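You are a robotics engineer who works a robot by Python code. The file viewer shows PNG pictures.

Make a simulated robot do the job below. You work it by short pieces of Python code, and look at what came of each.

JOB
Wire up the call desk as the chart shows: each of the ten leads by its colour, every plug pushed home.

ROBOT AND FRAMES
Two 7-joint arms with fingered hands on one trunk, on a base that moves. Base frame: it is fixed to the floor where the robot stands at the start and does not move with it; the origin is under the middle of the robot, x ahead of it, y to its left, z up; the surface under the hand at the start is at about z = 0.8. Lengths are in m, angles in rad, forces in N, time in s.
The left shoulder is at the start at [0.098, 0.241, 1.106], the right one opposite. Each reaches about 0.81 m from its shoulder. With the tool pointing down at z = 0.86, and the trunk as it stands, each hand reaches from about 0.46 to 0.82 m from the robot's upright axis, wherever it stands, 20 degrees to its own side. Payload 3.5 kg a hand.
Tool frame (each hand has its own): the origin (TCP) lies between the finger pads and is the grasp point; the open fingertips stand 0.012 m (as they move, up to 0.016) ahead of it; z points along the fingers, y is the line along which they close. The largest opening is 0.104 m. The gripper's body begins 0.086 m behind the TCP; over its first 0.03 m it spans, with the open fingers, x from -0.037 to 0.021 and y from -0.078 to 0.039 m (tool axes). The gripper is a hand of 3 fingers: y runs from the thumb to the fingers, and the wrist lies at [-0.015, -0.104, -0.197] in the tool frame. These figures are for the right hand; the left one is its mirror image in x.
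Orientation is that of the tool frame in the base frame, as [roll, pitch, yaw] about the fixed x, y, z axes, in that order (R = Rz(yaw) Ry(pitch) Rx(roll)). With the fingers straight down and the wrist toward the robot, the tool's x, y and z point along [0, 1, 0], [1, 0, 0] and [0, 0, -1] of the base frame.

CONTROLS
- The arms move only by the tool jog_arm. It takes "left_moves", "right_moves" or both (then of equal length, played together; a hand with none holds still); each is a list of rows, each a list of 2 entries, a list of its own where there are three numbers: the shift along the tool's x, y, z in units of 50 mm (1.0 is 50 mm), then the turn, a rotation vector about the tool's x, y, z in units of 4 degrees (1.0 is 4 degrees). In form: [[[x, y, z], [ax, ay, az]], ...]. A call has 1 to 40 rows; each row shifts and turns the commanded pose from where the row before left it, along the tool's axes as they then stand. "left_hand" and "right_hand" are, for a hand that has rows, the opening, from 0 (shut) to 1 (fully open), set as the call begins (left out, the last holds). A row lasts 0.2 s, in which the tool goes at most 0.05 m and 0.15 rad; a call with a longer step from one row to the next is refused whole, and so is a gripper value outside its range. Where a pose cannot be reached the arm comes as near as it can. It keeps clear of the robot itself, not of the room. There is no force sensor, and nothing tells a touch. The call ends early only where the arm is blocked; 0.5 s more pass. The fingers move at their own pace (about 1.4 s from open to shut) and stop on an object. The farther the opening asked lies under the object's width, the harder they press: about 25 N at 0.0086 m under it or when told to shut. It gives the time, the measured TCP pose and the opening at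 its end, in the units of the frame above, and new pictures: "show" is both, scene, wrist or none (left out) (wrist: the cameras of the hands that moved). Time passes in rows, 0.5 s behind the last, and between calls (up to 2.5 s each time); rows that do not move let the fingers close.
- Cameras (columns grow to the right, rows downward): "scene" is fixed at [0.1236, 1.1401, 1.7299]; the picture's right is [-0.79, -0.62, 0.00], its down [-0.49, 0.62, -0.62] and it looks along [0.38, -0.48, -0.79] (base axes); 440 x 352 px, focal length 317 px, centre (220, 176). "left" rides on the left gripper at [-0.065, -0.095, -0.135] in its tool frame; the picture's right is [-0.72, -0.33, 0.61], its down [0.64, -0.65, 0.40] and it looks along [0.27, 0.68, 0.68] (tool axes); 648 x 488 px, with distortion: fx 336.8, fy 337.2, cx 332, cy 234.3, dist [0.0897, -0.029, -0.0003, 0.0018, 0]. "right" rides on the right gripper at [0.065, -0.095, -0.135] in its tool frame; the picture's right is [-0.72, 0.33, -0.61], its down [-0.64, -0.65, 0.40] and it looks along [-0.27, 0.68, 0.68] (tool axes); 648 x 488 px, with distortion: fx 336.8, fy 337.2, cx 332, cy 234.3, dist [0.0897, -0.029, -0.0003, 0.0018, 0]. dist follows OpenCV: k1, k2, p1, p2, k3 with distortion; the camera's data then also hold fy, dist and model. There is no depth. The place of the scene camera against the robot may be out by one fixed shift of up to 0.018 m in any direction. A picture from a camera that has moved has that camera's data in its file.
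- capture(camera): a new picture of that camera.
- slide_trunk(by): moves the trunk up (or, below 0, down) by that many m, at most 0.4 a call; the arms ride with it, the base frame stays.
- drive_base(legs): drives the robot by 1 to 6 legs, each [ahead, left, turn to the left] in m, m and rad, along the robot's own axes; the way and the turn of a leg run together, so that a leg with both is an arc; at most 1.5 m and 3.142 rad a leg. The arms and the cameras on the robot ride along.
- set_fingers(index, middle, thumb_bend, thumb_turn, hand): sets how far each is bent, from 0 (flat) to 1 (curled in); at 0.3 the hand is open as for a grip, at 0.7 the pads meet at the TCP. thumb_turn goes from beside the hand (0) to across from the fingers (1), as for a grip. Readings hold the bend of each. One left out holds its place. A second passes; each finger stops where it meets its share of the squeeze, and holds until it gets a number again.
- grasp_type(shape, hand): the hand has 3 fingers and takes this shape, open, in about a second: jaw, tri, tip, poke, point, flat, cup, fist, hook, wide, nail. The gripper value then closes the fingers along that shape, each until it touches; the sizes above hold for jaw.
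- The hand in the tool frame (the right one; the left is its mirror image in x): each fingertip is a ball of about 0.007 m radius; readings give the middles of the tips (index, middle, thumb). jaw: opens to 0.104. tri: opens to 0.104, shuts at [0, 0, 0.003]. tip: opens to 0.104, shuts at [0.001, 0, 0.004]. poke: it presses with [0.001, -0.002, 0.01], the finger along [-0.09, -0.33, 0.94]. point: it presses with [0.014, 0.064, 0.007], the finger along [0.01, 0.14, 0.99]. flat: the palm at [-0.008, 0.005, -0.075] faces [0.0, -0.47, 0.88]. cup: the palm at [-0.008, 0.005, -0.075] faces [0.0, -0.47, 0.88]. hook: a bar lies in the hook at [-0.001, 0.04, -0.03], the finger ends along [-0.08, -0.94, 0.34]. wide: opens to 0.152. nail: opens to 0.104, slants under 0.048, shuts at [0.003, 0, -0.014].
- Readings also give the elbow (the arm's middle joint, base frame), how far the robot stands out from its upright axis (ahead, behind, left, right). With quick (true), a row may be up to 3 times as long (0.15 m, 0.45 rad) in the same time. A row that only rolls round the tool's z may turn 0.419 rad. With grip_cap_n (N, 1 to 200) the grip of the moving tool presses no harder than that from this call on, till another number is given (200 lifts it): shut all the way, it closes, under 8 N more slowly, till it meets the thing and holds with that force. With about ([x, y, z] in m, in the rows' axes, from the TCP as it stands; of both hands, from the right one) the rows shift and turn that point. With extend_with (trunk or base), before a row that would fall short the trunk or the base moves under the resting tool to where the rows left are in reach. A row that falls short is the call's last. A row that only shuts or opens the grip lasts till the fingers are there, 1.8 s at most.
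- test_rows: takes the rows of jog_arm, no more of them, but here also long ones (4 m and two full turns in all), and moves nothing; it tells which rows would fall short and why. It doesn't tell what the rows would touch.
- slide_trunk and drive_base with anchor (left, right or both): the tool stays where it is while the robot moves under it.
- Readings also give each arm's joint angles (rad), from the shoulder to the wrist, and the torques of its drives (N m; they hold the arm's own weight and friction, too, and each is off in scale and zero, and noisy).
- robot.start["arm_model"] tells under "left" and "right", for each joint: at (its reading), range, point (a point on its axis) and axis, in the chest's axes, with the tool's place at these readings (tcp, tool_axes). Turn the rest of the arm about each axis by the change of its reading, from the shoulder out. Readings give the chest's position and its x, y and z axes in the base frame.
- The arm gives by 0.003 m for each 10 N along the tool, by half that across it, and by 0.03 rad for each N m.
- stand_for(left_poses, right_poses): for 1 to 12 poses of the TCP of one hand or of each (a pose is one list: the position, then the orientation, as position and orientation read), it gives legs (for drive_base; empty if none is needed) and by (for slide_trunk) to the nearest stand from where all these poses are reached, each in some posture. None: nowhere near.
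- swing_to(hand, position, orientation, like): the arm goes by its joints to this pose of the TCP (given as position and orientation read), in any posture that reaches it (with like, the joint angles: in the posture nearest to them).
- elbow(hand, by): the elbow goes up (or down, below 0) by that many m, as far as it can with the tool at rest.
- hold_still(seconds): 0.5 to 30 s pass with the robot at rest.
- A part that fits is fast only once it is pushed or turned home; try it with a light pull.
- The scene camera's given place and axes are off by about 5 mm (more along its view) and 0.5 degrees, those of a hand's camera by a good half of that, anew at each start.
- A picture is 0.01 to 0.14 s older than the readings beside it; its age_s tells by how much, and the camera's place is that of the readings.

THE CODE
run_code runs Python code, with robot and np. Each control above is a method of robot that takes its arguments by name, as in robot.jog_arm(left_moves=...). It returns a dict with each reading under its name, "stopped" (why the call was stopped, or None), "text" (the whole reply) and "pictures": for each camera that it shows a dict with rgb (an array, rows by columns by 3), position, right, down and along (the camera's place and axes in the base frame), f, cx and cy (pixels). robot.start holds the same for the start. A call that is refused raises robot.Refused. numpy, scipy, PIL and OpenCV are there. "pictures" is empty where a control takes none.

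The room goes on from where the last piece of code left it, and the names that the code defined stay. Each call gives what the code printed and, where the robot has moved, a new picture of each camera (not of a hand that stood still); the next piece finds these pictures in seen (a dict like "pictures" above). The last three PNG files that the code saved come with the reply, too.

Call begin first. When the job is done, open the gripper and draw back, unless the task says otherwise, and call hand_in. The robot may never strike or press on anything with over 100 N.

Request:
begin()

```text
The code runs in /workdir/runs/start0.
clock: 0.0
left_position: [0.2959, 0.4059, 1.1366]
left_orientation: [-3.142, 0.0, 1.572]
left_gripper_width: 0.1039
left_shape: jaw
left_bend: [0.3, 0.3, 0.3, 0.97]
left_fingertips: [[-0.0055, 0.0575, 0.0027], [0.0116, 0.0587, 0.0042], [0.0006, -0.0596, 0.0019]]
left_joint angles: [-0.216, 1.459, 1.607, 2.239, 1.873, -2.011, 0.625]
left_joint torques: [2.71, 12.21, 3.2, -3.31, -0.13, 0.56, 0.0]
left_elbow: [0.0935, 0.5442, 1.1044]
right_position: [0.4516, 0.0626, 1.1632]
right_orientation: [-3.14, -0.001, 1.57]
right_gripper_width: 0.1037
right_shape: jaw
right_bend: [0.3, 0.3, 0.3, 0.97]
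right_fingertips: [[0.006, 0.0578, 0.0035], [-0.0111, 0.0591, 0.0036], [-0.0003, -0.0591, 0.0022]]
right_joint angles: [2.199, -0.04, -1.117, 1.527, 1.288, -2.011, 1.45]
right_joint torques: [11.49, 1.71, 4.5, -1.56, -0.67, 0.17, 0.25]
right_elbow: [0.3677, -0.203, 1.2373]
trunk travel left (down, up): [-0.204, 0.55]
robot x, y, heading: [-0.0023, 0.003, 0.005]
stands out: [0.528, 0.24, 0.607, 0.301]
chest position: [0.0778, -0.0004, 1.1102]
chest axes: [[0.9762, 0.0, -0.2168], [0.0, 1.0, 0.0], [0.2168, 0.0, 0.9762]]
at 0 s; pictures: scene, right, left
```

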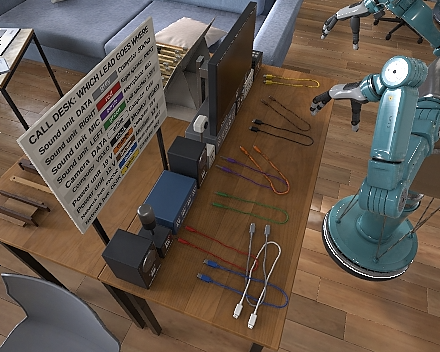

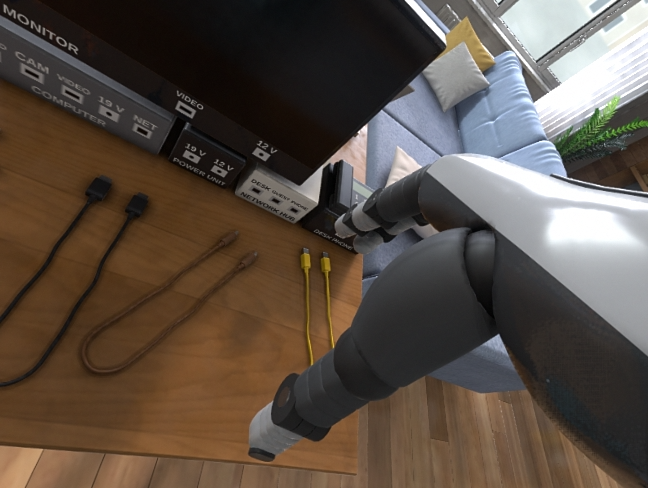

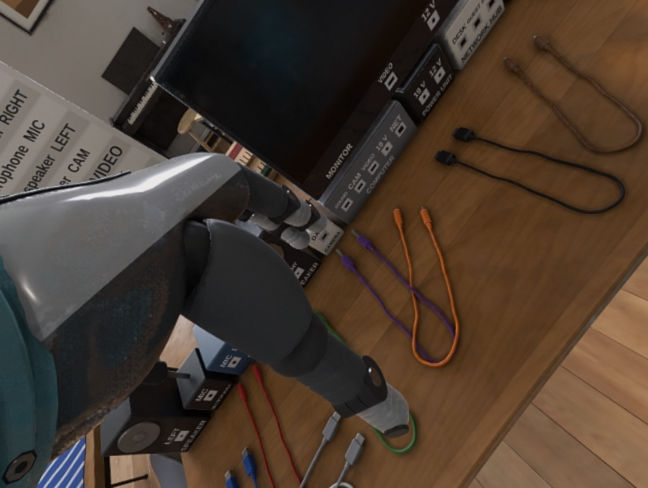

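```python
import numpy as np, cv2, json
from PIL import Image
print(robot.start.keys())
for k,v in robot.start['pictures'].items():
    print(k,{a:(b if a!='rgb' else b.shape) for a,b in v.items()})
print(robot.start['arm_model'])
print(robot.start['text'])
im=robot.start['pictures']['scene']['rgb']
Image.fromarray(im).resize((1320,1056),Image.LANCZOS).save('s.png')
import os; print(os.listdir('.'))
```

```text
dict_keys(['stopped', 'text', 'clock', 'left_position', 'left_orientation', 'left_gripper_width', 'left_shape', 'left_bend', 'left_fingertips', 'left_joint angles', 'left_joint torques', 'left_elbow', 'right_position', 'right_orientation', 'right_gripper_width', 'right_shape', 'right_bend', 'right_fingertips', 'right_joint angles', 'right_joint torques', 'right_elbow', 'trunk travel left (down, up)', 'robot x, y, heading', 'stands out', 'chest position', 'chest axes', 'pictures', 'arm_model'])
scene {'position': array([0.1236, 1.1401, 1.7299]), 'right': array([-0.7851, -0.6194,  0.    ]), 'down': array([-0.4875,  0.618 , -0.6167]), 'along': array([ 0.382 , -0.4842, -0.7872]), 'f': 317.1, 'cx': 220.0, 'cy': 176.0, 'age_s': 0.08, 'rgb': (352, 440, 3)}
right {'position': array([0.3577, 0.1262, 1.2987]), 'right': array([ 0.325 , -0.7194,  0.6138]), 'down': array([-0.6539, -0.6399, -0.4036]), 'along': array([ 0.6832, -0.2702, -0.6784]), 'f': 336.8, 'cx': 332.0, 'cy': 234.3, 'fy': 337.2, 'dist': array([ 0.0897, -0.029 , -0.0003,  0.0018,  0.    ]), 'model': 'radial', 'age_s': 0.016, 'rgb': (488, 648, 3)}
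left {'position': array([0.2025, 0.3416, 1.2708]), 'right': array([-0.3265, -0.7188, -0.6138]), 'down': array([-0.6527,  0.6412, -0.4036]), 'along': array([ 0.6836,  0.2688, -0.6785]), 'f': 336.8, 'cx': 332.0, 'cy': 234.3, 'fy': 337.2, 'dist': array([ 0.0897, -0.029 , -0.0003,  0.0018,  0.    ]), 'model': 'radial', 'age_s': 0.047, 'rgb': (488, 648, 3)}
{'left': {'at': [-0.21555, 1.45927, 1.60762, 2.23996, 1.87291, -2.0101, 0.6243], 'range': [[-1.15192, 2.96706], [-0.40143, 2.56563], [-2.56563, 2.56563], [0.03491, 2.51327], [-2.86234, 2.86234], [-2.00713, 2.00713], [-3.00197, 3.00197]], 'point': [[0.02, 0.1735, 0.0], [0.02, 0.2405, 0.0], [0.0178, 0.3304, -0.0098], [0.0179, 0.5434, -0.0047], [0.0341, 0.5207, 0.0846], [0.0632, 0.4205, 0.2426], [0.105, 0.4205, 0.2069]], 'axis': [[0.0, -1.0, 0.0], [0.9769, 0.0, -0.2139], [0.0238, -0.9938, 0.1088], [0.984, 0.0041, -0.178], [-0.1532, 0.5292, -0.8346], [-0.3795, -0.8113, -0.4448], [-0.7607, -0.0001, 0.6491]], 'slides': [False, False, False, False, False, False, False], 'tcp': [0.2079, 0.4054, 0.0727], 'tool_axes': [[0.0, 1.0, 0.0002], [0.9762, -0.0001, 0.2168], [0.2168, 0.0002, -0.9762]]}, 'right': {'at': [2.19859, -0.04102, -1.11614, 1.52716, 1.28753, -2.00992, 1.44967], 'range': [[-1.15192, 2.96706], [-0.40143, 2.56563], [-2.56563, 2.56563], [0.03491, 2.51327], [-2.86234, 2.86234], [-2.00713, 2.00713], [-3.00197, 3.00197]], 'point': [[0.02, -0.1735, 0.0], [0.02, -0.2405, 0.0], [0.0932, -0.2368, 0.0531], [0.2556, -0.2024, 0.1866], [0.2567, -0.1223, 0.235], [0.209, 0.0479, 0.303], [0.2508, 0.0478, 0.2673]], 'axis': [[0.0, -1.0, 0.0], [0.5873, 0.0, -0.8094], [0.8087, 0.041, 0.5868], [-0.5131, -0.4388, 0.7377], [-0.2521, 0.8986, 0.3591], [0.6444, -0.1209, 0.7551], [0.7606, -0.0004, -0.6492]], 'slides': [False, False, False, False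, False, False, False], 'tcp': [0.3537, 0.0629, 0.133], 'tool_axes': [[0.0003, 1.0, -0.0002], [0.9762, -0.0003, 0.2167], [0.2167, -0.0002, -0.9762]]}}
clock: 0.0
left_position: [0.2959, 0.4059, 1.1366]
left_orientation: [-3.142, 0.0, 1.572]
left_gripper_width: 0.1039
left_shape: jaw
left_bend: [0.3, 0.3, 0.3, 0.97]
left_fingertips: [[-0.0055, 0.0575, 0.0027], [0.0116, 0.0587, 0.0042], [0.0006, -0.0596, 0.0019]]
left_joint angles: [-0.216, 1.459, 1.607, 2.239, 1.873, -2.011, 0.625]
left_joint torques: [2.71, 12.21, 3.2, -3.31, -0.13, 0.56, 0.0]
left_elbow: [0.0935, 0.5442, 1.1044]
right_position: [0.4516, 0.0626, 1.1632]
right_orientation: [-3.14, -0.001, 1.57]
right_gripper_width: 0.1037
right_shape: jaw
right_bend: [0.3, 0.3, 0.3, 0.97]
right_fingertips: [[0.006, 0.0578, 0.0035], [-0.0111, 0.0591, 0.0036], [-0.0003, -0.0591, 0.0022]]
right_joint angles: [2.199, -0.04, -1.117, 1.527, 1.288, -2.011, 1.45]
right_joint torques: [11.49, 1.71, 4.5, -1.56, -0.67, 0.17, 0.25]
right_elbow: [0.3677, -0.203, 1.2373]
trunk travel left (down, up): [-0.204, 0.55]
robot x, y, heading: [-0.0023, 0.003, 0.005]
stands out: [0.528, 0.24, 0.607, 0.301]
chest position: [0.0778, -0.0004, 1.1102]
chest axes: [[0.9762, 0.0, -0.2168], [0.0, 1.0, 0.0], [0.2168, 0.0, 0.9762]]
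['now.json', '.link', '.new', '.mark', 's.png', '.shown', 'printed.txt', 'pics']
at 0 s; pictures: s.png
```

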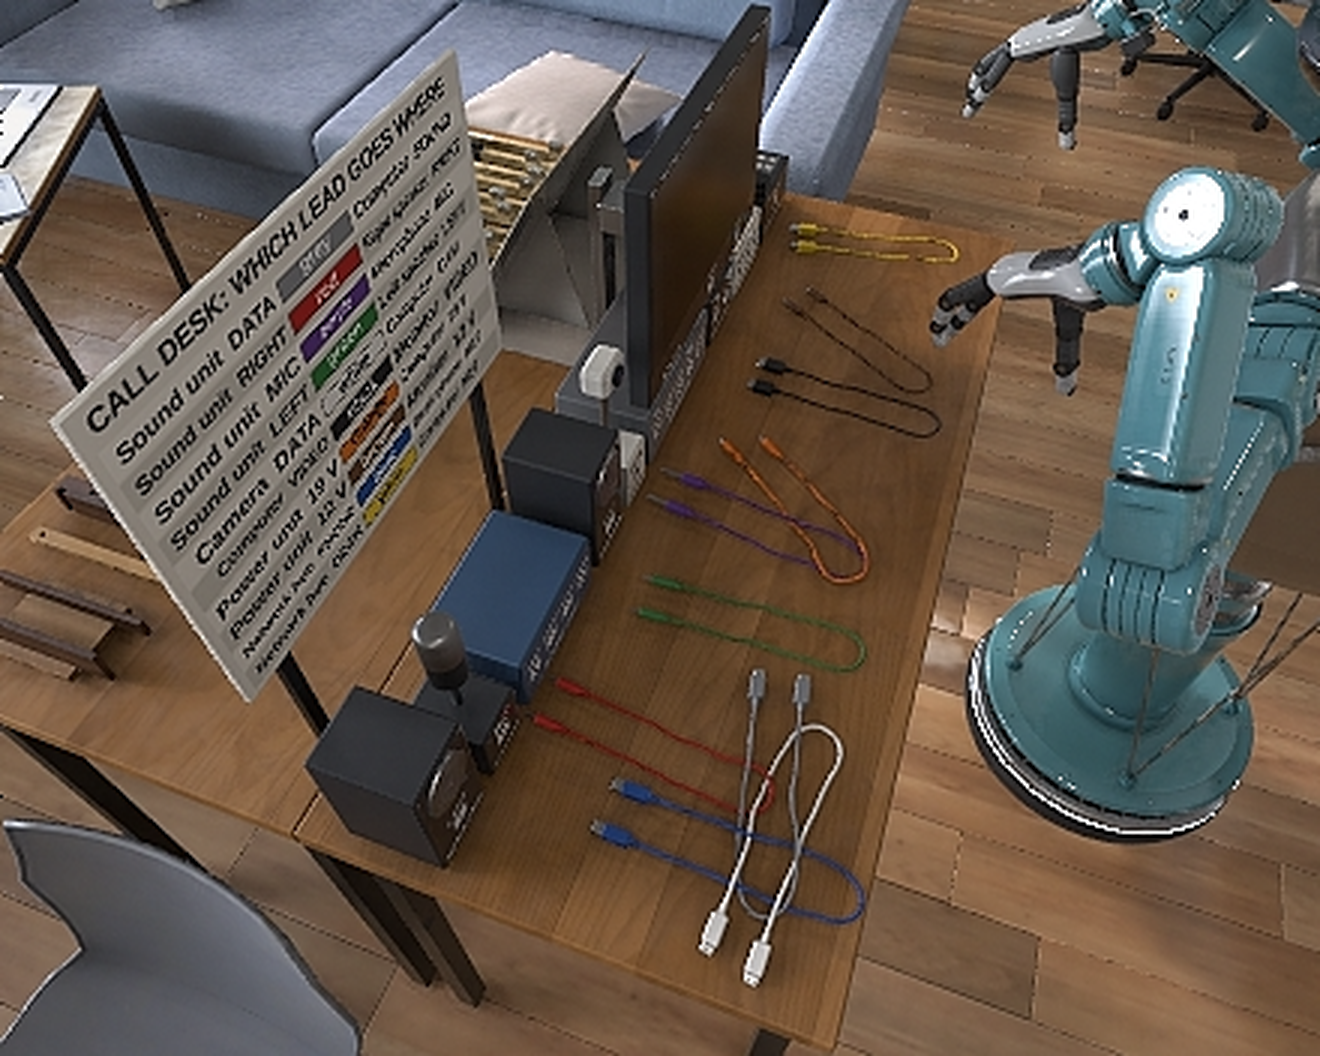

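```python
from scipy.spatial.transform import Rotation as Rot
np.set_printoptions(precision=4,suppress=True,linewidth=160)
def K_of(p): return np.array([[p['f'],0,p['cx']],[0,p.get('fy',p['f']),p['cy']],[0,0,1.]])
def Rc(p): return np.stack([p['right'],p['down'],p['along']],1)
def ray(p,uv):
    d=p.get('dist',np.zeros(5))
    n=cv2.undistortPoints(np.array(uv,float).reshape(1,1,2),K_of(p),np.array(d,float)).ravel()
    v=Rc(p)@np.array([n[0],n[1],1.]); return np.array(p['position']),v/np.linalg.norm(v)
def onplane(p,uv,val=0.8,ax=2):
    o,v=ray(p,uv); return o+v*(val-o[ax])/v[ax]
def proj(p,X):
    X=np.atleast_2d(X); c=(X-p['position'])@Rc(p)
    uv,_=cv2.projectPoints(c.astype(float),np.zeros(3),np.zeros(3),K_of(p),np.array(p.get('dist',np.zeros(5)),float))
    return uv.reshape(-1,2).squeeze()
def tri(obs):
    A=np.zeros((3,3));b=np.zeros(3)
    for p,uv in obs:
        o,v=ray(p,uv);M=np.eye(3)-np.outer(v,v);A+=M;b+=M@o
    X=np.linalg.solve(A,b)
    return X,[np.round(proj(p,X)-np.array(uv),1) for p,uv in obs]
S0=robot.start['pictures']
sc=S0['scene']
for n,uv in dict(tabFL=(838,1045),tabFR=(1015,243),tabBL=(295,835),tabBR=(785,192),lspk=(445,865),lspk2=(485,785),mic=(490,775),snd=(525,705),rspk=(598,565),cam=(640,490),comp=(650,460),phone=(780,215),white1=(712,935),white2=(757,965),grey1=(757,685),grey2=(802,690),blue1=(630,790),blue2=(615,835),red1=(570,688),red2=(548,724),green1=(660,582),green2=(652,615),pur1=(688,482),pur2=(680,510),or1=(732,450),or2=(770,445),bk1=(770,365),bk2=(765,387),br1=(795,308),br2=(815,297),y1=(805,231),y2=(805,246)).items():
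    print(n,onplane(sc,np.array(uv)/3-0.33))
print(tri([(S0['left'],(400,128)),(S0['right'],(143,128))]))
print(tri([(S0['left'],(391,80)),(S0['right'],(186,109))]))
print(tri([(S0['left'],(463,134)),(S0['right'],(137,205))]))
print(tri([(S0['left'],(445,158)),(S0['right'],(98,188))]))
Image.fromarray(S0['left']['rgb']).resize((1296,976),Image.LANCZOS).save('l.png')
Image.fromarray(S0['right']['rgb']).resize((1296,976),Image.LANCZOS).save('r.png')
```

```text
tabFL [0.1    0.9211 0.8   ]
tabFR [ 0.4889 -0.2513  0.8   ]
tabBL [0.621  1.0957 0.8   ]
tabBR [ 0.8632 -0.1415  0.8   ]
lspk [0.4827 1.0242 0.8   ]
lspk2 [0.51   0.9418 0.8   ]
mic [0.5136 0.9308 0.8   ]
snd [0.5405 0.8499 0.8   ]
rspk [0.6003 0.6585 0.8   ]
cam [0.6353 0.5349 0.8   ]
comp [0.6577 0.4865 0.8   ]
phone [ 0.8321 -0.0798  0.8   ]
white1 [0.2403 0.9155 0.8   ]
white2 [0.1926 0.9111 0.8   ]
grey1 [0.3568 0.6739 0.8   ]
grey2 [0.3146 0.6484 0.8   ]
blue1 [0.3898 0.8538 0.8   ]
blue2 [0.3719 0.8991 0.8   ]
red1 [0.5159 0.8041 0.8   ]
red2 [0.5056 0.8511 0.8   ]
green1 [0.5261 0.6318 0.8   ]
green2 [0.5046 0.6741 0.8   ]
pur1 [0.5952 0.486  0.8   ]
pur2 [0.5749 0.5294 0.8   ]
or1 [0.5833 0.4051 0.8   ]
or2 [0.5488 0.3663 0.8   ]
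bk1 [0.6372 0.2364 0.8   ]
bk2 [0.6171 0.2784 0.8   ]
br1 [0.6791 0.1076 0.8   ]
br2 [0.6694 0.0665 0.8   ]
y1 [ 0.7746 -0.0677  0.8   ]
y2 [ 0.7523 -0.0332  0.8   ]
(array([0.7259, 0.2931, 0.838 ]), [array([1.4, 0.3]), array([ 0.2, -1.8])])
(array([0.7389, 0.2572, 0.9166]), [array([1.7, 0.5]), array([ 0.3, -2.2])])
(array([0.6414, 0.2257, 0.7997]), [array([3.1, 0.4]), array([ 0.2, -3.4])])
(array([0.6265, 0.273 , 0.8002]), [array([2.7, 0.5]), array([ 0.2, -3.3])])
at 0 s; pictures: l.png, r.png
```

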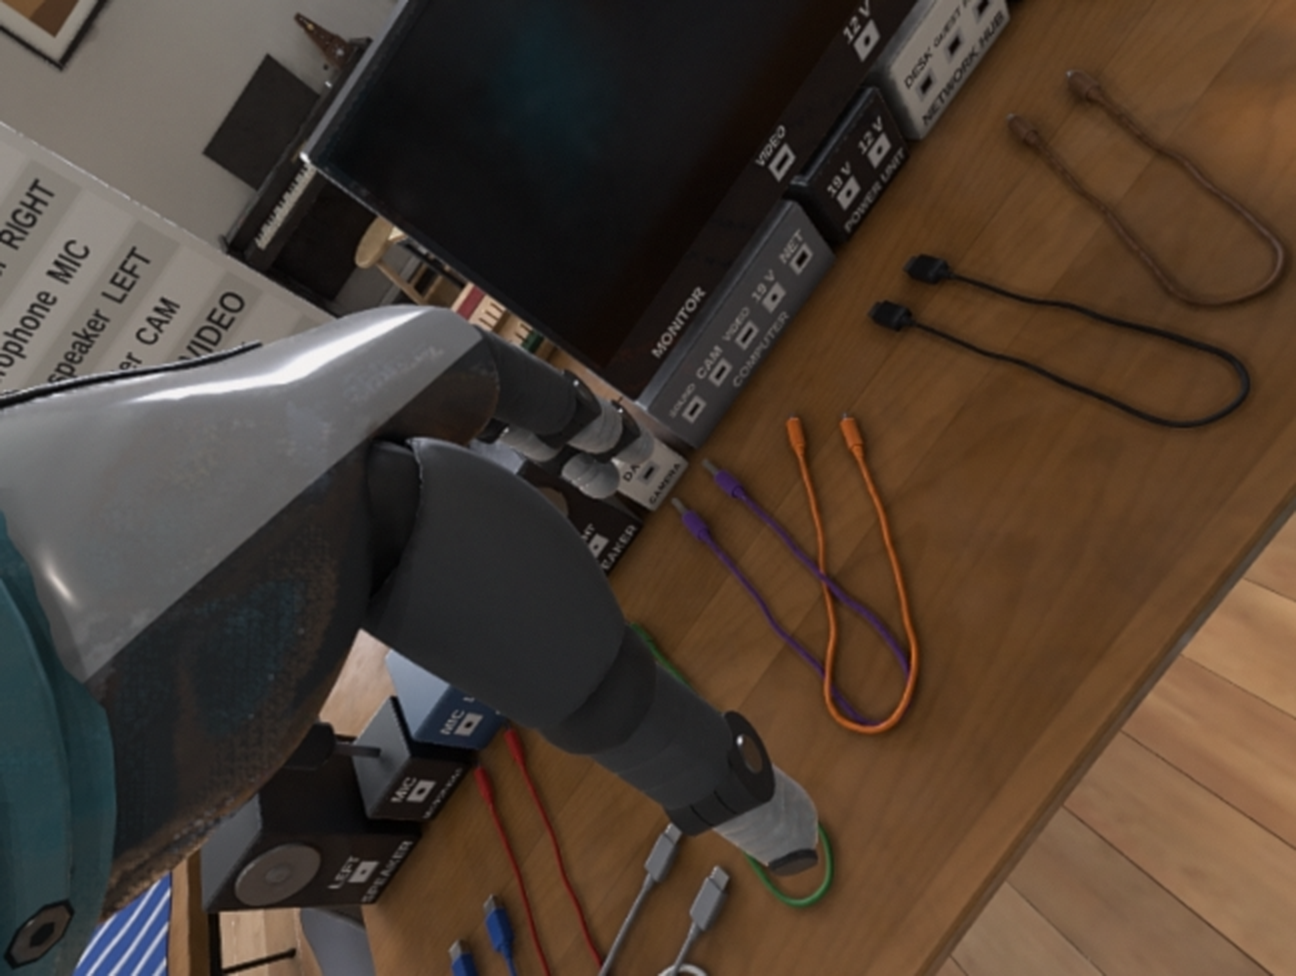

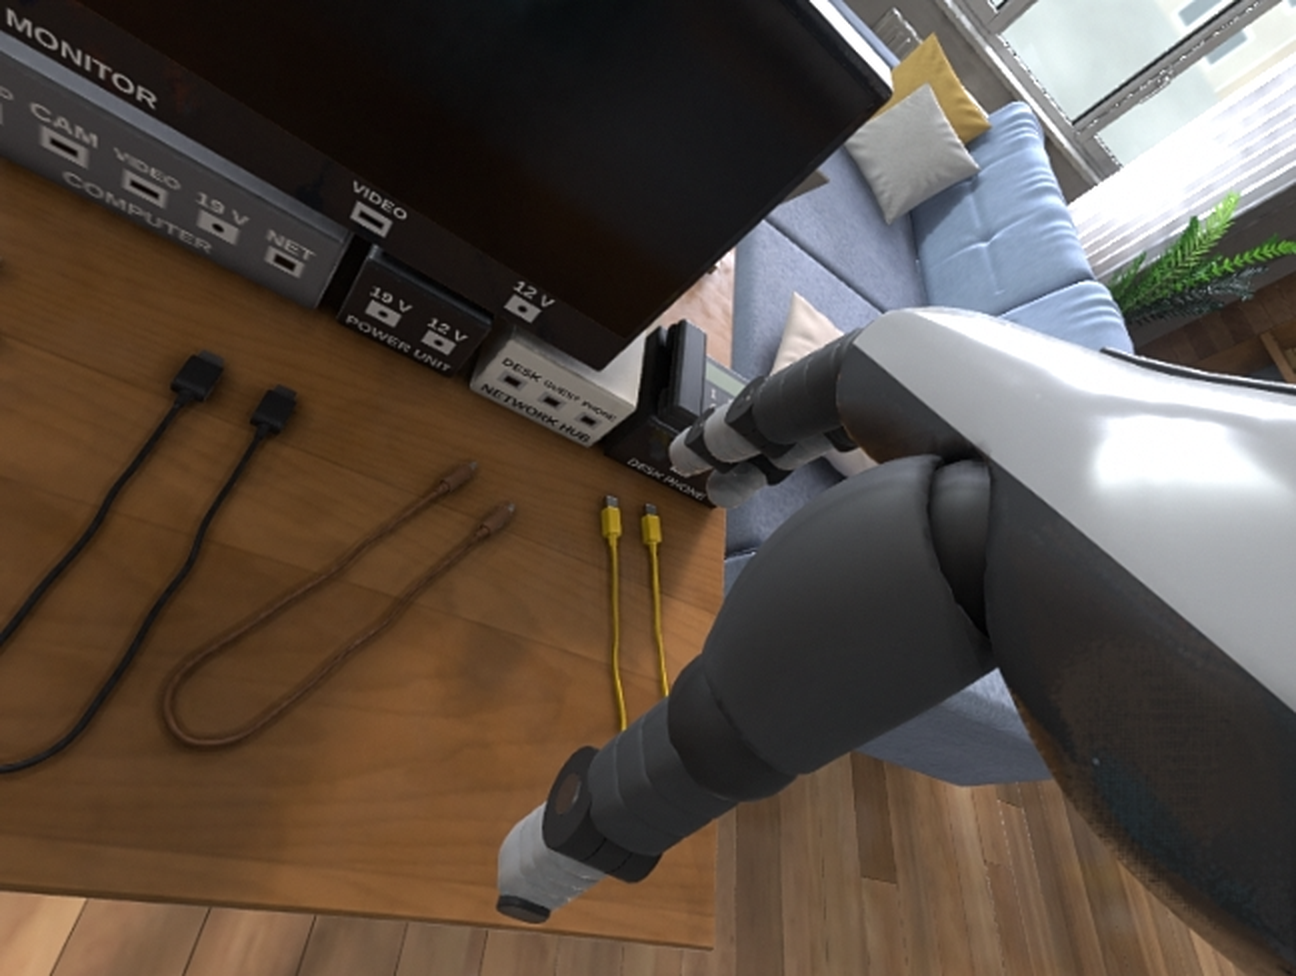

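```python
TH=np.radians(18.35)
def setD(th):
    global TH,RD
    TH=th; RD=Rot.from_euler('z',th).as_matrix()
setD(TH)
def W(p): return RD@np.array(p,float)      # desk -> world
def D(p): return np.array(p,float)@RD      # world -> desk
last=robot.start
def meas(h,r=None):
    r=r or last
    return np.array(r[h+'_position'],float),Rot.from_euler('xyz',r[h+'_orientation']).as_matrix()
def upd(r):
    global last
    last=r
    if r.get('stopped'): print('STOPPED:',r['stopped'])
    return r
r=upd(robot.drive_base(legs=[[0,0,TH-0.005],[0,0.3,0]]))
print(r['text'])
```

```text
clock: 2.9
left_position: [0.0644, 0.7661, 1.1351]
left_orientation: [3.141, 0.003, 1.883]
left_gripper_width: 0.1039
left_shape: jaw
left_bend: [0.3, 0.3, 0.3, 0.97]
left_fingertips: [[-0.0055, 0.0575, 0.0027], [0.0116, 0.0587, 0.0042], [0.0006, -0.0596, 0.0019]]
left_joint angles: [-0.216, 1.459, 1.607, 2.239, 1.873, -2.011, 0.623]
left_joint torques: [2.78, 12.39, 3.17, -3.07, -0.1, 0.6, -0.02]
left_elbow: [-0.1682, 0.8353, 1.1037]
right_position: [0.3173, 0.4862, 1.1643]
right_orientation: [-3.141, 0.006, 1.883]
right_gripper_width: 0.1037
right_shape: jaw
right_bend: [0.3, 0.3, 0.3, 0.97]
right_fingertips: [[0.006, 0.0578, 0.0035], [-0.0111, 0.0591, 0.0036], [-0.0003, -0.0591, 0.0022]]
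right_joint angles: [2.199, -0.042, -1.117, 1.525, 1.288, -2.011, 1.449]
right_joint torques: [11.37, 2.15, 4.6, -1.68, -0.65, 0.12, 0.24]
right_elbow: [0.3187, 0.2081, 1.2372]
trunk travel left (down, up): [-0.204, 0.55]
robot x, y, heading: [-0.0911, 0.2886, 0.314]
stands out: [0.528, 0.24, 0.609, 0.299]
chest position: [-0.0186, 0.313, 1.1094]
chest axes: [[0.9289, 0.3002, -0.2168], [-0.3079, 0.9514, -0.002], [0.2057, 0.0686, 0.9762]]
at 3 s; pictures: scene, right, left
```

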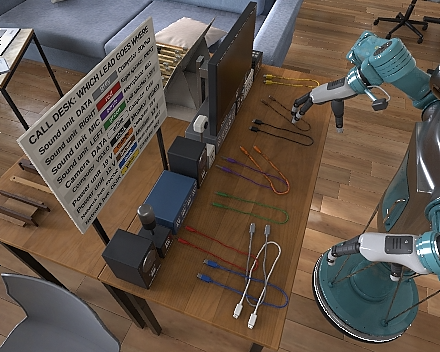

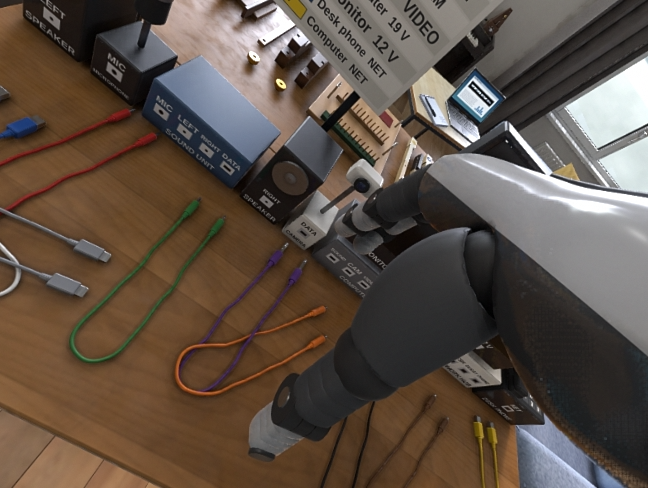

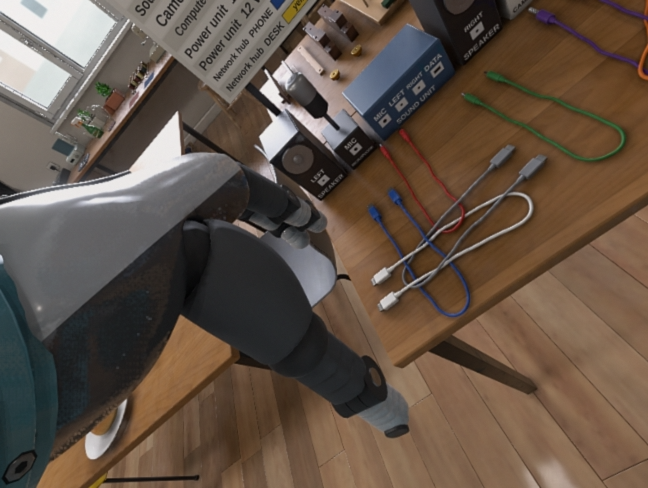

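```python
PICS=[]  # log of all hand pictures
def Rw(h,t,yaw=0,roll=0):
    """working orientation in desk frame: pinch across v, fingers tilted t deg forward"""
    t=np.radians(t); z=np.array([np.sin(t),0,-np.cos(t)]); y=np.array([0,1.,0])*(1 if h=='right' else -1)
    R=np.stack([np.cross(y,z),y,z],1)
    return Rot.from_euler('z',yaw,degrees=True).as_matrix()@Rot.from_euler('x',roll,degrees=True).as_matrix()@R
def mD(h,r=None):
    p,R=meas(h,r); return D(p),RD.T@R
def rows_to(p0,R0,p1,R1,step=0.03,astep=0.12,n=None):
    rv=Rot.from_matrix(R0.T@R1).as_rotvec()
    if n is None: n=max(1,int(np.ceil(np.linalg.norm(p1-p0)/step)),int(np.ceil(np.linalg.norm(rv)/astep)))
    rows=[];R=R0.copy()
    for i in range(n):
        rows.append([list(map(float,R.T@(p1-p0)/n/0.05)),list(map(float,np.degrees(rv/n)/4))])
        R=R@Rot.from_rotvec(rv/n).as_matrix()
    return rows
AM=robot.start['arm_model']
def fk(h,q):
    m=AM[h]; R=np.eye(3); t=np.zeros(3); pts=[]
    for i in range(7):
        a=np.array(m['axis'][i]);a=a/np.linalg.norm(a); c=np.array(m['point'][i])
        pts.append(R@c+t)
        Ri=Rot.from_rotvec(a*(q[i]-m['at'][i])).as_matrix()
        t=t+R@(c-Ri@c); R=R@Ri
    return R@np.array(m['tcp'])+t,R@np.array(m['tool_axes']).T,pts
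def chest(r=None):
    r=r or last
    return D(r['chest position']),RD.T@np.array(r['chest axes']).T
for h in ('left','right'):
    p,R,_=fk(h,last[h+'_joint angles']); c,C=chest(); print(c+C@p,mD(h)[0])
print(chest())
from scipy.optimize import least_squares
def ik(h,p,R,c=None,C=None,q0=None,tries=6):
    if c is None: c,C=chest()
    rg=np.array(AM[h]['range']); mid=rg.mean(1); hw=(rg[:,1]-rg[:,0])/2
    def f(q):
        pp,RR,_=fk(h,q)
        return np.r_[(c+C@pp-p)*30,Rot.from_matrix(R.T@C@RR).as_rotvec()*10,0.1*((q-mid)/hw)**3]
    out=[]
    for k in range(tries):
        s=np.clip(q0,rg[:,0]+1e-3,rg[:,1]-1e-3) if (q0 is not None and k==0) else mid+hw*np.random.uniform(-.7,.7,7)
        o=least_squares(f,s,bounds=(rg[:,0],rg[:,1]),max_nfev=60)
        out.append((o.cost,o.x,np.linalg.norm(o.fun[:3])/30,np.linalg.norm(o.fun[3:6])/10))
    out.sort(key=lambda a:a[0]); return out[0]
c,C=chest()
for t in (0,20,40,60):
  for dv in (-0.3,-0.15,0,0.15):
    o=ik('right',np.array([0.75,c[1]+dv,0.84]),Rw('right',t),tries=3)
    print(t,dv,round(o[0],4),o[1].round(2),round(o[2],4),round(o[3],3))
```

```text
[0.3025 0.7071 1.1343] [0.3023 0.7069 1.1351]
[0.4556 0.3631 1.1623] [0.4542 0.3616 1.1643]
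(array([0.0809, 0.3029, 1.1094]), array([[ 0.9762,  0.0073,  0.2168],
       [-0.0075,  1.    ,  0.0004],
       [-0.2168, -0.002 ,  0.9762]]))
0 -0.3 5.9828 [-1.15  2.57  0.81  0.81 -0.29  1.09  1.38] 0.0974 0.185
0 -0.15 2.3648 [ 1.63  0.09 -0.95  0.2  -1.56  1.38  1.58] 0.0603 0.12
0 0 3.1872 [ 1.66 -0.12 -1.33  0.2  -1.22  1.19  1.75] 0.0706 0.137
0 0.15 6.7867 [ 1.66 -0.32 -1.5   0.2  -1.12  1.    1.92] 0.1046 0.193
20 -0.3 0.5529 [1.7  0.17 1.99 0.2  1.93 1.35 0.95] 0.0293 0.057
20 -0.15 0.1334 [ 1.68 -0.08  1.8   0.2   2.09  1.23  1.15] 0.0143 0.027
20 0 0.4115 [ 1.68 -0.14 -1.77  0.2  -0.8   0.93  1.54] 0.0259 0.046
20 0.15 2.4532 [ 1.64 -0.36 -1.51  0.2  -1.21  0.78  1.79] 0.0651 0.104
40 -0.3 0.0009 [ 1.34  0.45 -0.56  0.61  1.49 -1.14 -2.06] 0.0 0.0
40 -0.15 0.0003 [ 1.47  0.44 -1.27  0.91 -1.37  0.73  1.51] 0.0 0.0
40 0 0.0007 [ 1.45  0.06 -1.15  0.72  1.41 -0.7  -1.4 ] 0.0 0.0
40 0.15 0.4504 [ 1.55 -0.4  -1.2   0.2   1.48 -0.55 -1.47] 0.0292 0.034
60 -0.3 0.0 [ 1.21  0.72 -0.98  1.   -1.06  0.63  0.8 ] 0.0 0.0
60 -0.15 0.0003 [ 1.14  0.49 -0.9   1.2   1.37 -0.52 -1.71] 0.0 0.0
60 0 0.0003 [ 1.31  0.21 -1.23  1.06  0.92 -0.38 -1.09] 0.0 0.0
60 0.15 0.0126 [ 1.45 -0.4  -1.34  0.25  1.43 -0.2  -1.55] 0.0035 0.002
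at 3 s; pictures: none, as the robot has not moved
```

```python
CMD={}
def jog(h,rows,grip=None,show=None,**kw):
    a={h+'_moves':rows}
    if grip is not None: a[h+'_hand']=grip
    if show: a['show']=show
    return upd(robot.jog_arm(**a,**kw))
def goto(h,p,R=None,grip=None,step=0.03,astep=0.12,fromcmd=False,test=True,show=None,**kw):
    p0,R0=CMD[h] if (fromcmd and h in CMD) else mD(h)
    p=np.array(p,float); R=R0 if R is None else R
    rows=rows_to(p0,R0,p,R,step,astep)
    if test:
        t=robot.test_rows(**{h+'_moves':rows})
        if 'short' in t['text'] and 'none' not in t['text'].lower()[:60]: print('TEST:',t['text'][:400])
    for i in range(0,len(rows),40):
        r=jog(h,rows[i:i+40],grip,show,**kw)
        if r['stopped']: break
    CMD[h]=(p,R)
    pm,Rm=mD(h); print(h,'at',pm,'err mm',((pm-p)*1000).round(1),'deg',np.degrees(Rot.from_matrix(Rm@R.T).as_rotvec()).round(1))
    return r
p0,R0=mD('right')
t=robot.test_rows(right_moves=rows_to(p0,R0,np.array([0.55,0.25,1.2]),Rw('right',50)))
print(t)
```

```text
{'stopped': None, 'text': 'every row is in reach\nright fingertips at the last pose, as now bent (base frame): [[0.425, 0.465, 1.192], [0.435, 0.469, 1.205], [0.464, 0.355, 1.197]]', 'every row is in reach': '', 'right fingertips at the last pose, as now bent (base frame)': [[0.425, 0.465, 1.192], [0.435, 0.469, 1.205], [0.464, 0.355, 1.197]], 'pictures': {}}
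at 3 s; pictures: scene
```

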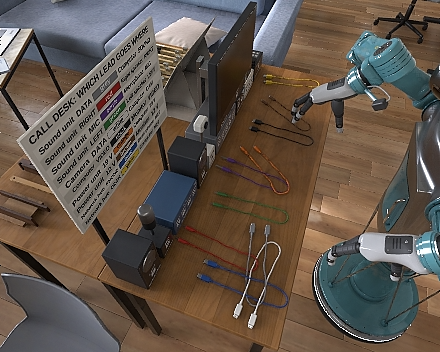

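```python
def goto(h,p,R=None,grip=None,step=0.03,astep=0.12,fromcmd=False,test=True,show=None,quiet=False,**kw):
    p0,R0=CMD[h] if (fromcmd and h in CMD) else mD(h)
    p=np.array(p,float); R=R0 if R is None else R
    rows=rows_to(p0,R0,p,R,step,astep)
    if test and len(rows)<=40:
        t=robot.test_rows(**{h+'_moves':rows})
        if 'every row is in reach' not in t['text']: raise RuntimeError('TEST: '+t['text'][:600])
    for i in range(0,len(rows),40):
        r=jog(h,rows[i:i+40],grip,show,**kw)
        if r['stopped']: break
    CMD[h]=(p,R)
    pm,Rm=mD(h)
    if not quiet: print(h,'at',pm,'err mm',((pm-p)*1000).round(1),'deg',np.degrees(Rot.from_matrix(Rm@R.T).as_rotvec()).round(1),'w',r[h+'_gripper_width'])
    return r
def cap(h):
    r=robot.capture(camera=h); p=r['pictures'][h]
    if h!='scene':
        p['h']=h; p['pose']=meas(h,r if h+'_position' in r else last); p['id']=len(PICS); PICS.append(p)
    return p
def save(p,name,s=2,box=None,gamma=1.0):
    im=p['rgb'] if isinstance(p,dict) else p
    if box: im=im[box[1]:box[3],box[0]:box[2]]
    if gamma!=1: im=(255*(im/255.)**gamma).astype(np.uint8)
    Image.fromarray(im).resize((int(im.shape[1]*s),int(im.shape[0]*s)),Image.BICUBIC).save(name)
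goto('right',[0.55,0.25,1.2],Rw('right',50))
r=robot.capture(camera='right'); print(r.keys())
p=cap('right'); save(p,'a.png')
print(last['right_joint angles'])
```

```text
right at [0.5507 0.2497 1.199 ] err mm [ 0.7 -0.3 -1. ] deg [0.1 0.  0.2] w 0.1037
dict_keys(['stopped', 'text', 'taken', 'pictures'])
[2.133, 0.613, -1.196, 1.845, 1.471, -1.141, -0.499]
at 6 s; pictures: scene, right, a.png
```

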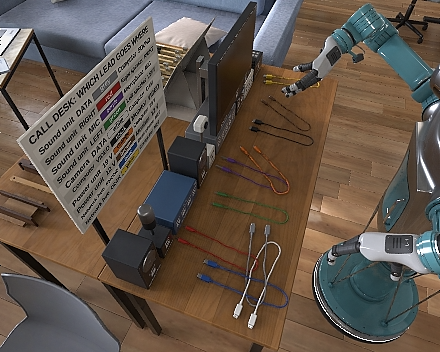

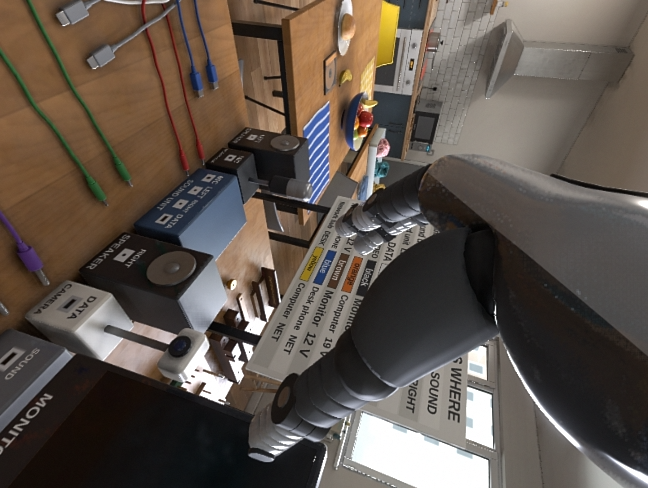

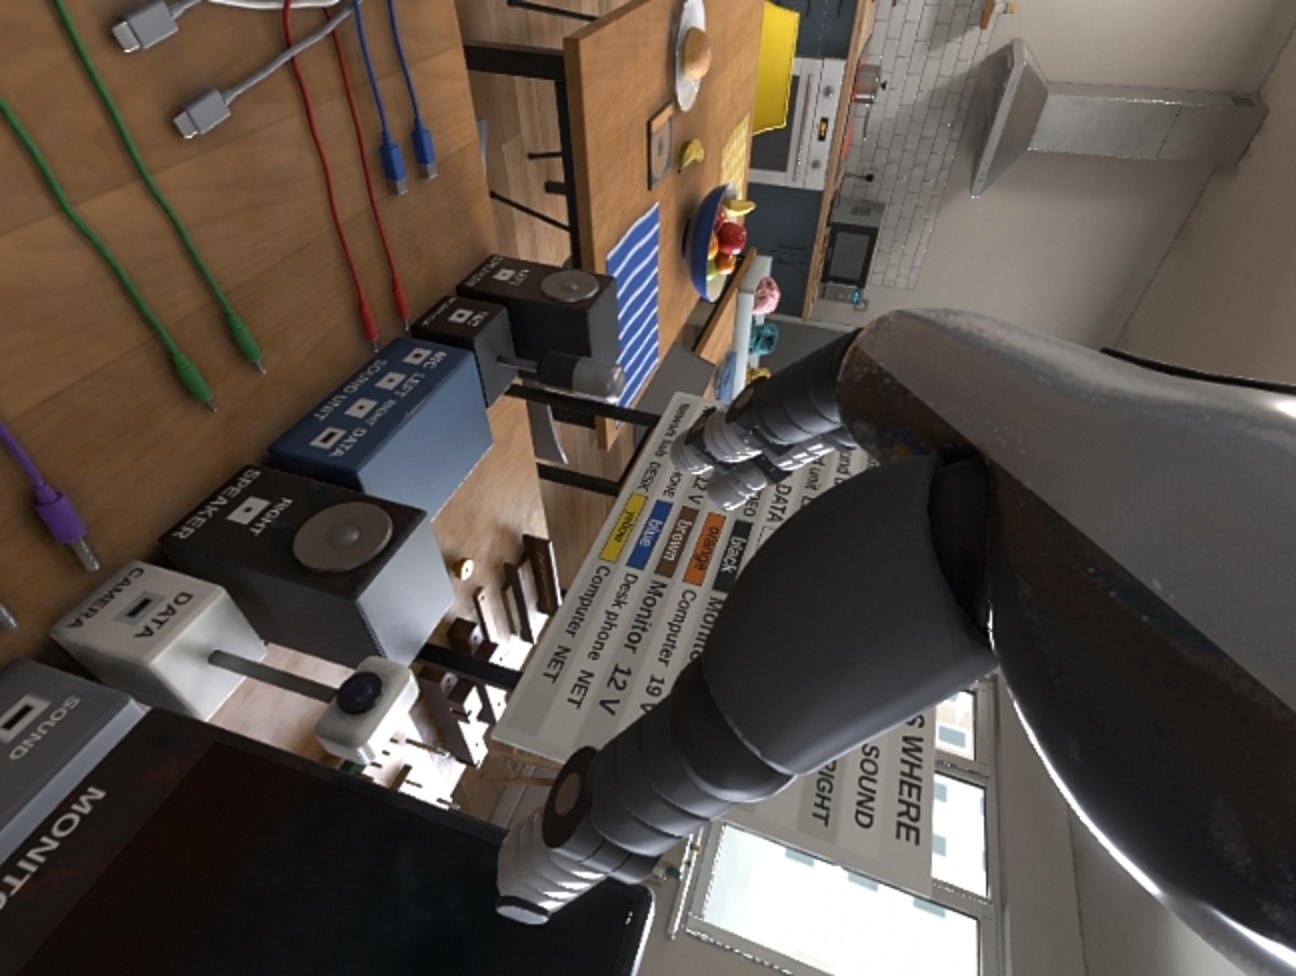

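```python
def samp(p,Xw,gamma=1.0):
    sh=Xw.shape[:-1]; c=(Xw.reshape(-1,3)-p['position'])@Rc(p)
    x=c[:,0]/c[:,2]; y=c[:,1]/c[:,2]; k=np.array(p.get('dist',np.zeros(5)))
    r2=x*x+y*y; s=1+k[0]*r2+k[1]*r2*r2
    xd=x*s+2*k[2]*x*y+k[3]*(r2+2*x*x); yd=y*s+k[2]*(r2+2*y*y)+2*k[3]*x*y
    u=xd*p['f']+p['cx']; v=yd*p.get('fy',p['f'])+p['cy']
    bad=(c[:,2]<=0.005)|(r2>2.2); u[bad]=-10; v[bad]=-10
    im=cv2.remap(p['rgb'],u.reshape(sh).astype(np.float32),v.reshape(sh).astype(np.float32),cv2.INTER_CUBIC)
    if gamma!=1: im=(255*(im/255.)**gamma).astype(np.uint8)
    return im
def look(p,target,width=0.1,n=600,gamma=1.0,m=None):
    """upright virtual view centred on desk point target, 'width' m across at its range"""
    T=W(target); o=np.array(p['position']); a=T-o; d=np.linalg.norm(a); a/=d
    r=np.cross(a,[0,0,1.]); r/=np.linalg.norm(r); dn=np.cross(a,r); m=m or n
    f=n*d/width
    xs,ys=np.meshgrid(np.arange(n)-n/2,np.arange(m)-m/2)
    X=o+(a+xs[...,None]*r/f+ys[...,None]*dn/f)*d
    return dict(rgb=samp(p,X,gamma),position=o,right=r,down=dn,along=a,f=f,cx=n/2,cy=m/2)
goto('right',[0.56,0.28,1.33],Rw('right',85,-10))
p=cap('right'); save(look(p,[0.95,0.56,1.2],0.9,1100,m=900),'a.png',1)
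```

```text
right at [0.5583 0.2798 1.3306] err mm [-1.7 -0.2  0.6] deg [ 0.1 -0.4 -0.3] w 0.1037
at 8 s; pictures: scene, right, a.png
```

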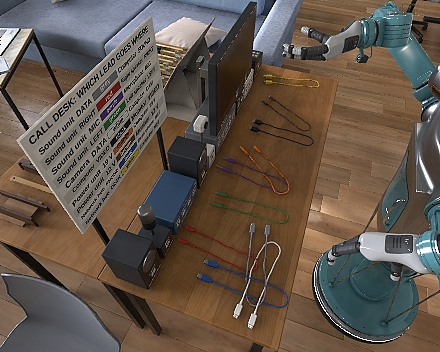

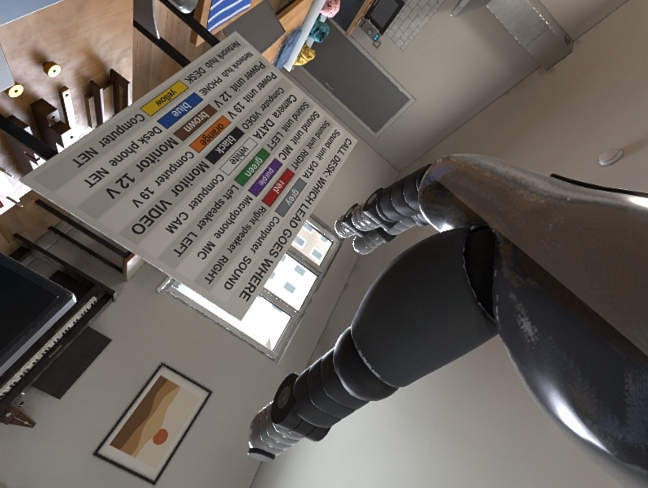

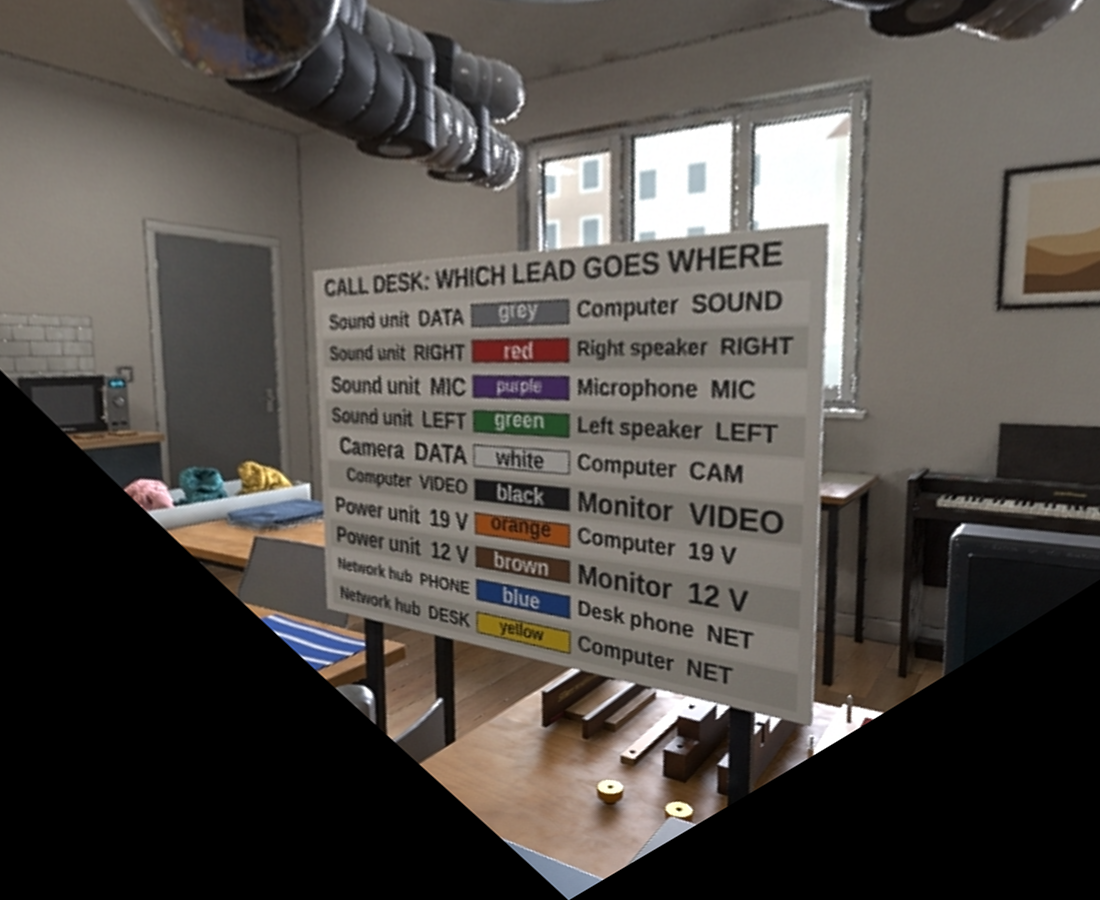

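```python
goto('right',[0.60,0.25,1.05],Rw('right',45))
pr=cap('right')
goto('left',[0.56,0.72,1.08],Rw('left',45))
pl=cap('left')
for p in PICS:
    P,R=p['pose']; print(p['h'],R.T@(p['position']-P),Rot.from_matrix(R.T@Rc(p)).as_rotvec(degrees=True))
print(last['text'])
```

```text
right at [0.6001 0.2482 1.0497] err mm [ 0.1 -1.8 -0.3] deg [0.1 0.1 0. ] w 0.1037
left at [0.5596 0.7189 1.0811] err mm [-0.4 -1.1  1.1] deg [-0.5 -0.2 -0.1] w 0.1039
right [ 0.0643 -0.0962 -0.1351] [-38.975   47.8895 134.4491]
right [ 0.0645 -0.0953 -0.1329] [-38.8415  48.0675 134.2911]
right [ 0.0654 -0.0945 -0.1342] [-38.8756  47.8547 134.3587]
left [-0.0636 -0.0956 -0.1343] [ -38.7504  -47.9029 -134.4049]
clock: 14.2
left_position: [0.3048, 0.8585, 1.0811]
left_orientation: [3.13, -0.788, 0.327]
left_gripper_width: 0.1039
left_shape: jaw
left_bend: [0.3, 0.3, 0.3, 0.97]
left_fingertips: [[-0.0055, 0.0575, 0.0027], [0.0116, 0.0587, 0.0042], [0.0006, -0.0596, 0.0019]]
left_joint angles: [-0.51, 1.73, 1.025, 1.567, 2.318, -1.091, -1.77]
left_joint torques: [9.01, 10.69, 8.15, -1.11, 0.47, 0.64, 0.07]
left_elbow: [-0.1062, 0.8437, 1.148]
right_position: [0.4908, 0.4238, 1.0502]
right_orientation: [3.137, 0.786, -2.824]
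right_gripper_width: 0.1037
right_shape: jaw
right_bend: [0.3, 0.3, 0.3, 0.97]
right_fingertips: [[0.006, 0.0578, 0.0035], [-0.0111, 0.0591, 0.0036], [-0.0003, -0.0591, 0.0022]]
right_joint angles: [1.906, 0.651, -1.4, 1.859, 1.295, -0.892, -0.503]
right_joint torques: [12.84, -0.66, 6.06, -1.04, -0.32, 0.69, 0.25]
right_elbow: [0.3698, 0.0137, 1.14]
left joints allow a turn about the tool's z of: [2.094, -1.047]
trunk travel left (down, up): [-0.204, 0.55]
robot x, y, heading: [-0.0911, 0.2886, 0.314]
stands out: [0.62, 0.24, 0.604, 0.465]
chest position: [-0.0183, 0.3105, 1.1092]
chest axes: [[0.9285, 0.3005, -0.2181], [-0.3079, 0.9514, 0.0], [0.2075, 0.0672, 0.9759]]
at 14 s; pictures: scene, right, left
```

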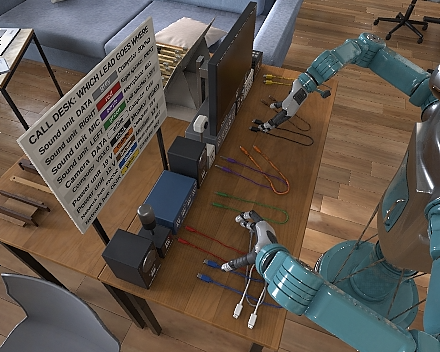

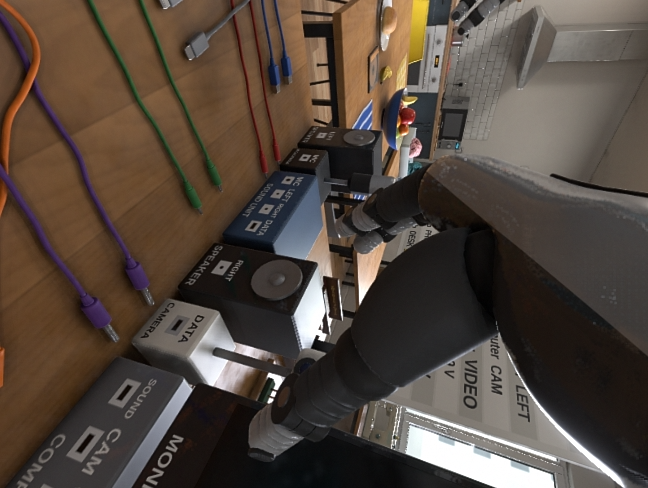

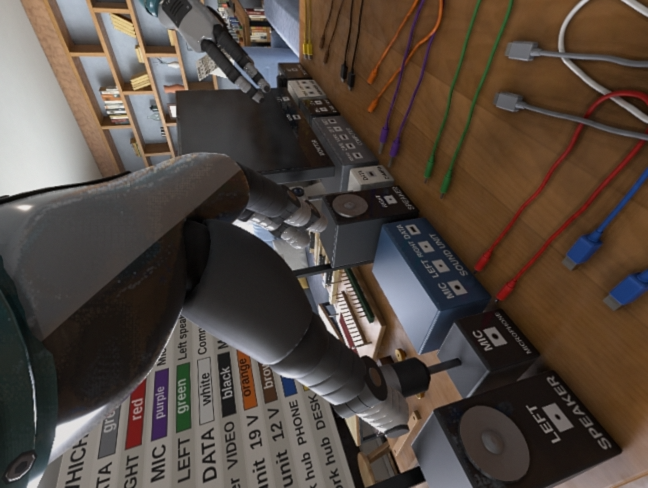

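```python
goto('right',[0.58,0.25,1.0],Rw('right',30))
goto('left',[0.58,0.42,1.08],Rw('left',45))
ims=[];own=[]
for sh in ('tip','nail','tri'):
    r=upd(robot.grasp_type(shape=sh,hand='right'))
    for g in (0.12,):
        r=jog('right',[[[0,0,0],[0,0,0]]],g)
        print(sh,g,r['right_gripper_width'],r['right_bend'],r['right_fingertips'])
        pl=cap('left'); pr=cap('right')
        ims.append(look(pl,mD('right')[0]+[-0.01,0,0.02],0.16,440,0.7)['rgb'])
        own.append(look(pr,mD('right')[0],0.12,440,0.7)['rgb'])
save(np.vstack([np.hstack(ims),np.hstack(own)]),'a.png',1)
```

```text
right at [0.5796 0.2518 0.9999] err mm [-0.4  1.8 -0.1] deg [-0.2  0.5 -0. ] w 0.1037
left at [0.5792 0.4213 1.0778] err mm [-0.8  1.3 -2.2] deg [ 0.2  0.  -0. ] w 0.1039
tip 0.12 0.0134 [0.65, 0.93, 0.65, 1.0] [[0.001, 0.0135, 0.0048], [-0.0088, -0.0033, -0.0461], [0.0001, -0.0149, 0.0026]]
nail 0.12 0.0127 [0.74, 0.93, 0.5, 1.0] [[0.0036, 0.0128, -0.0144], [-0.009, -0.0039, -0.0463], [0.0019, -0.0138, -0.0154]]
tri 0.12 0.0109 [0.64, 0.65, 0.66, 1.0] [[0.0087, 0.0136, 0.0043], [-0.0091, 0.0135, 0.0041], [0.0009, -0.0136, 0.0025]]
at 27 s; pictures: scene, right, left, a.png
```

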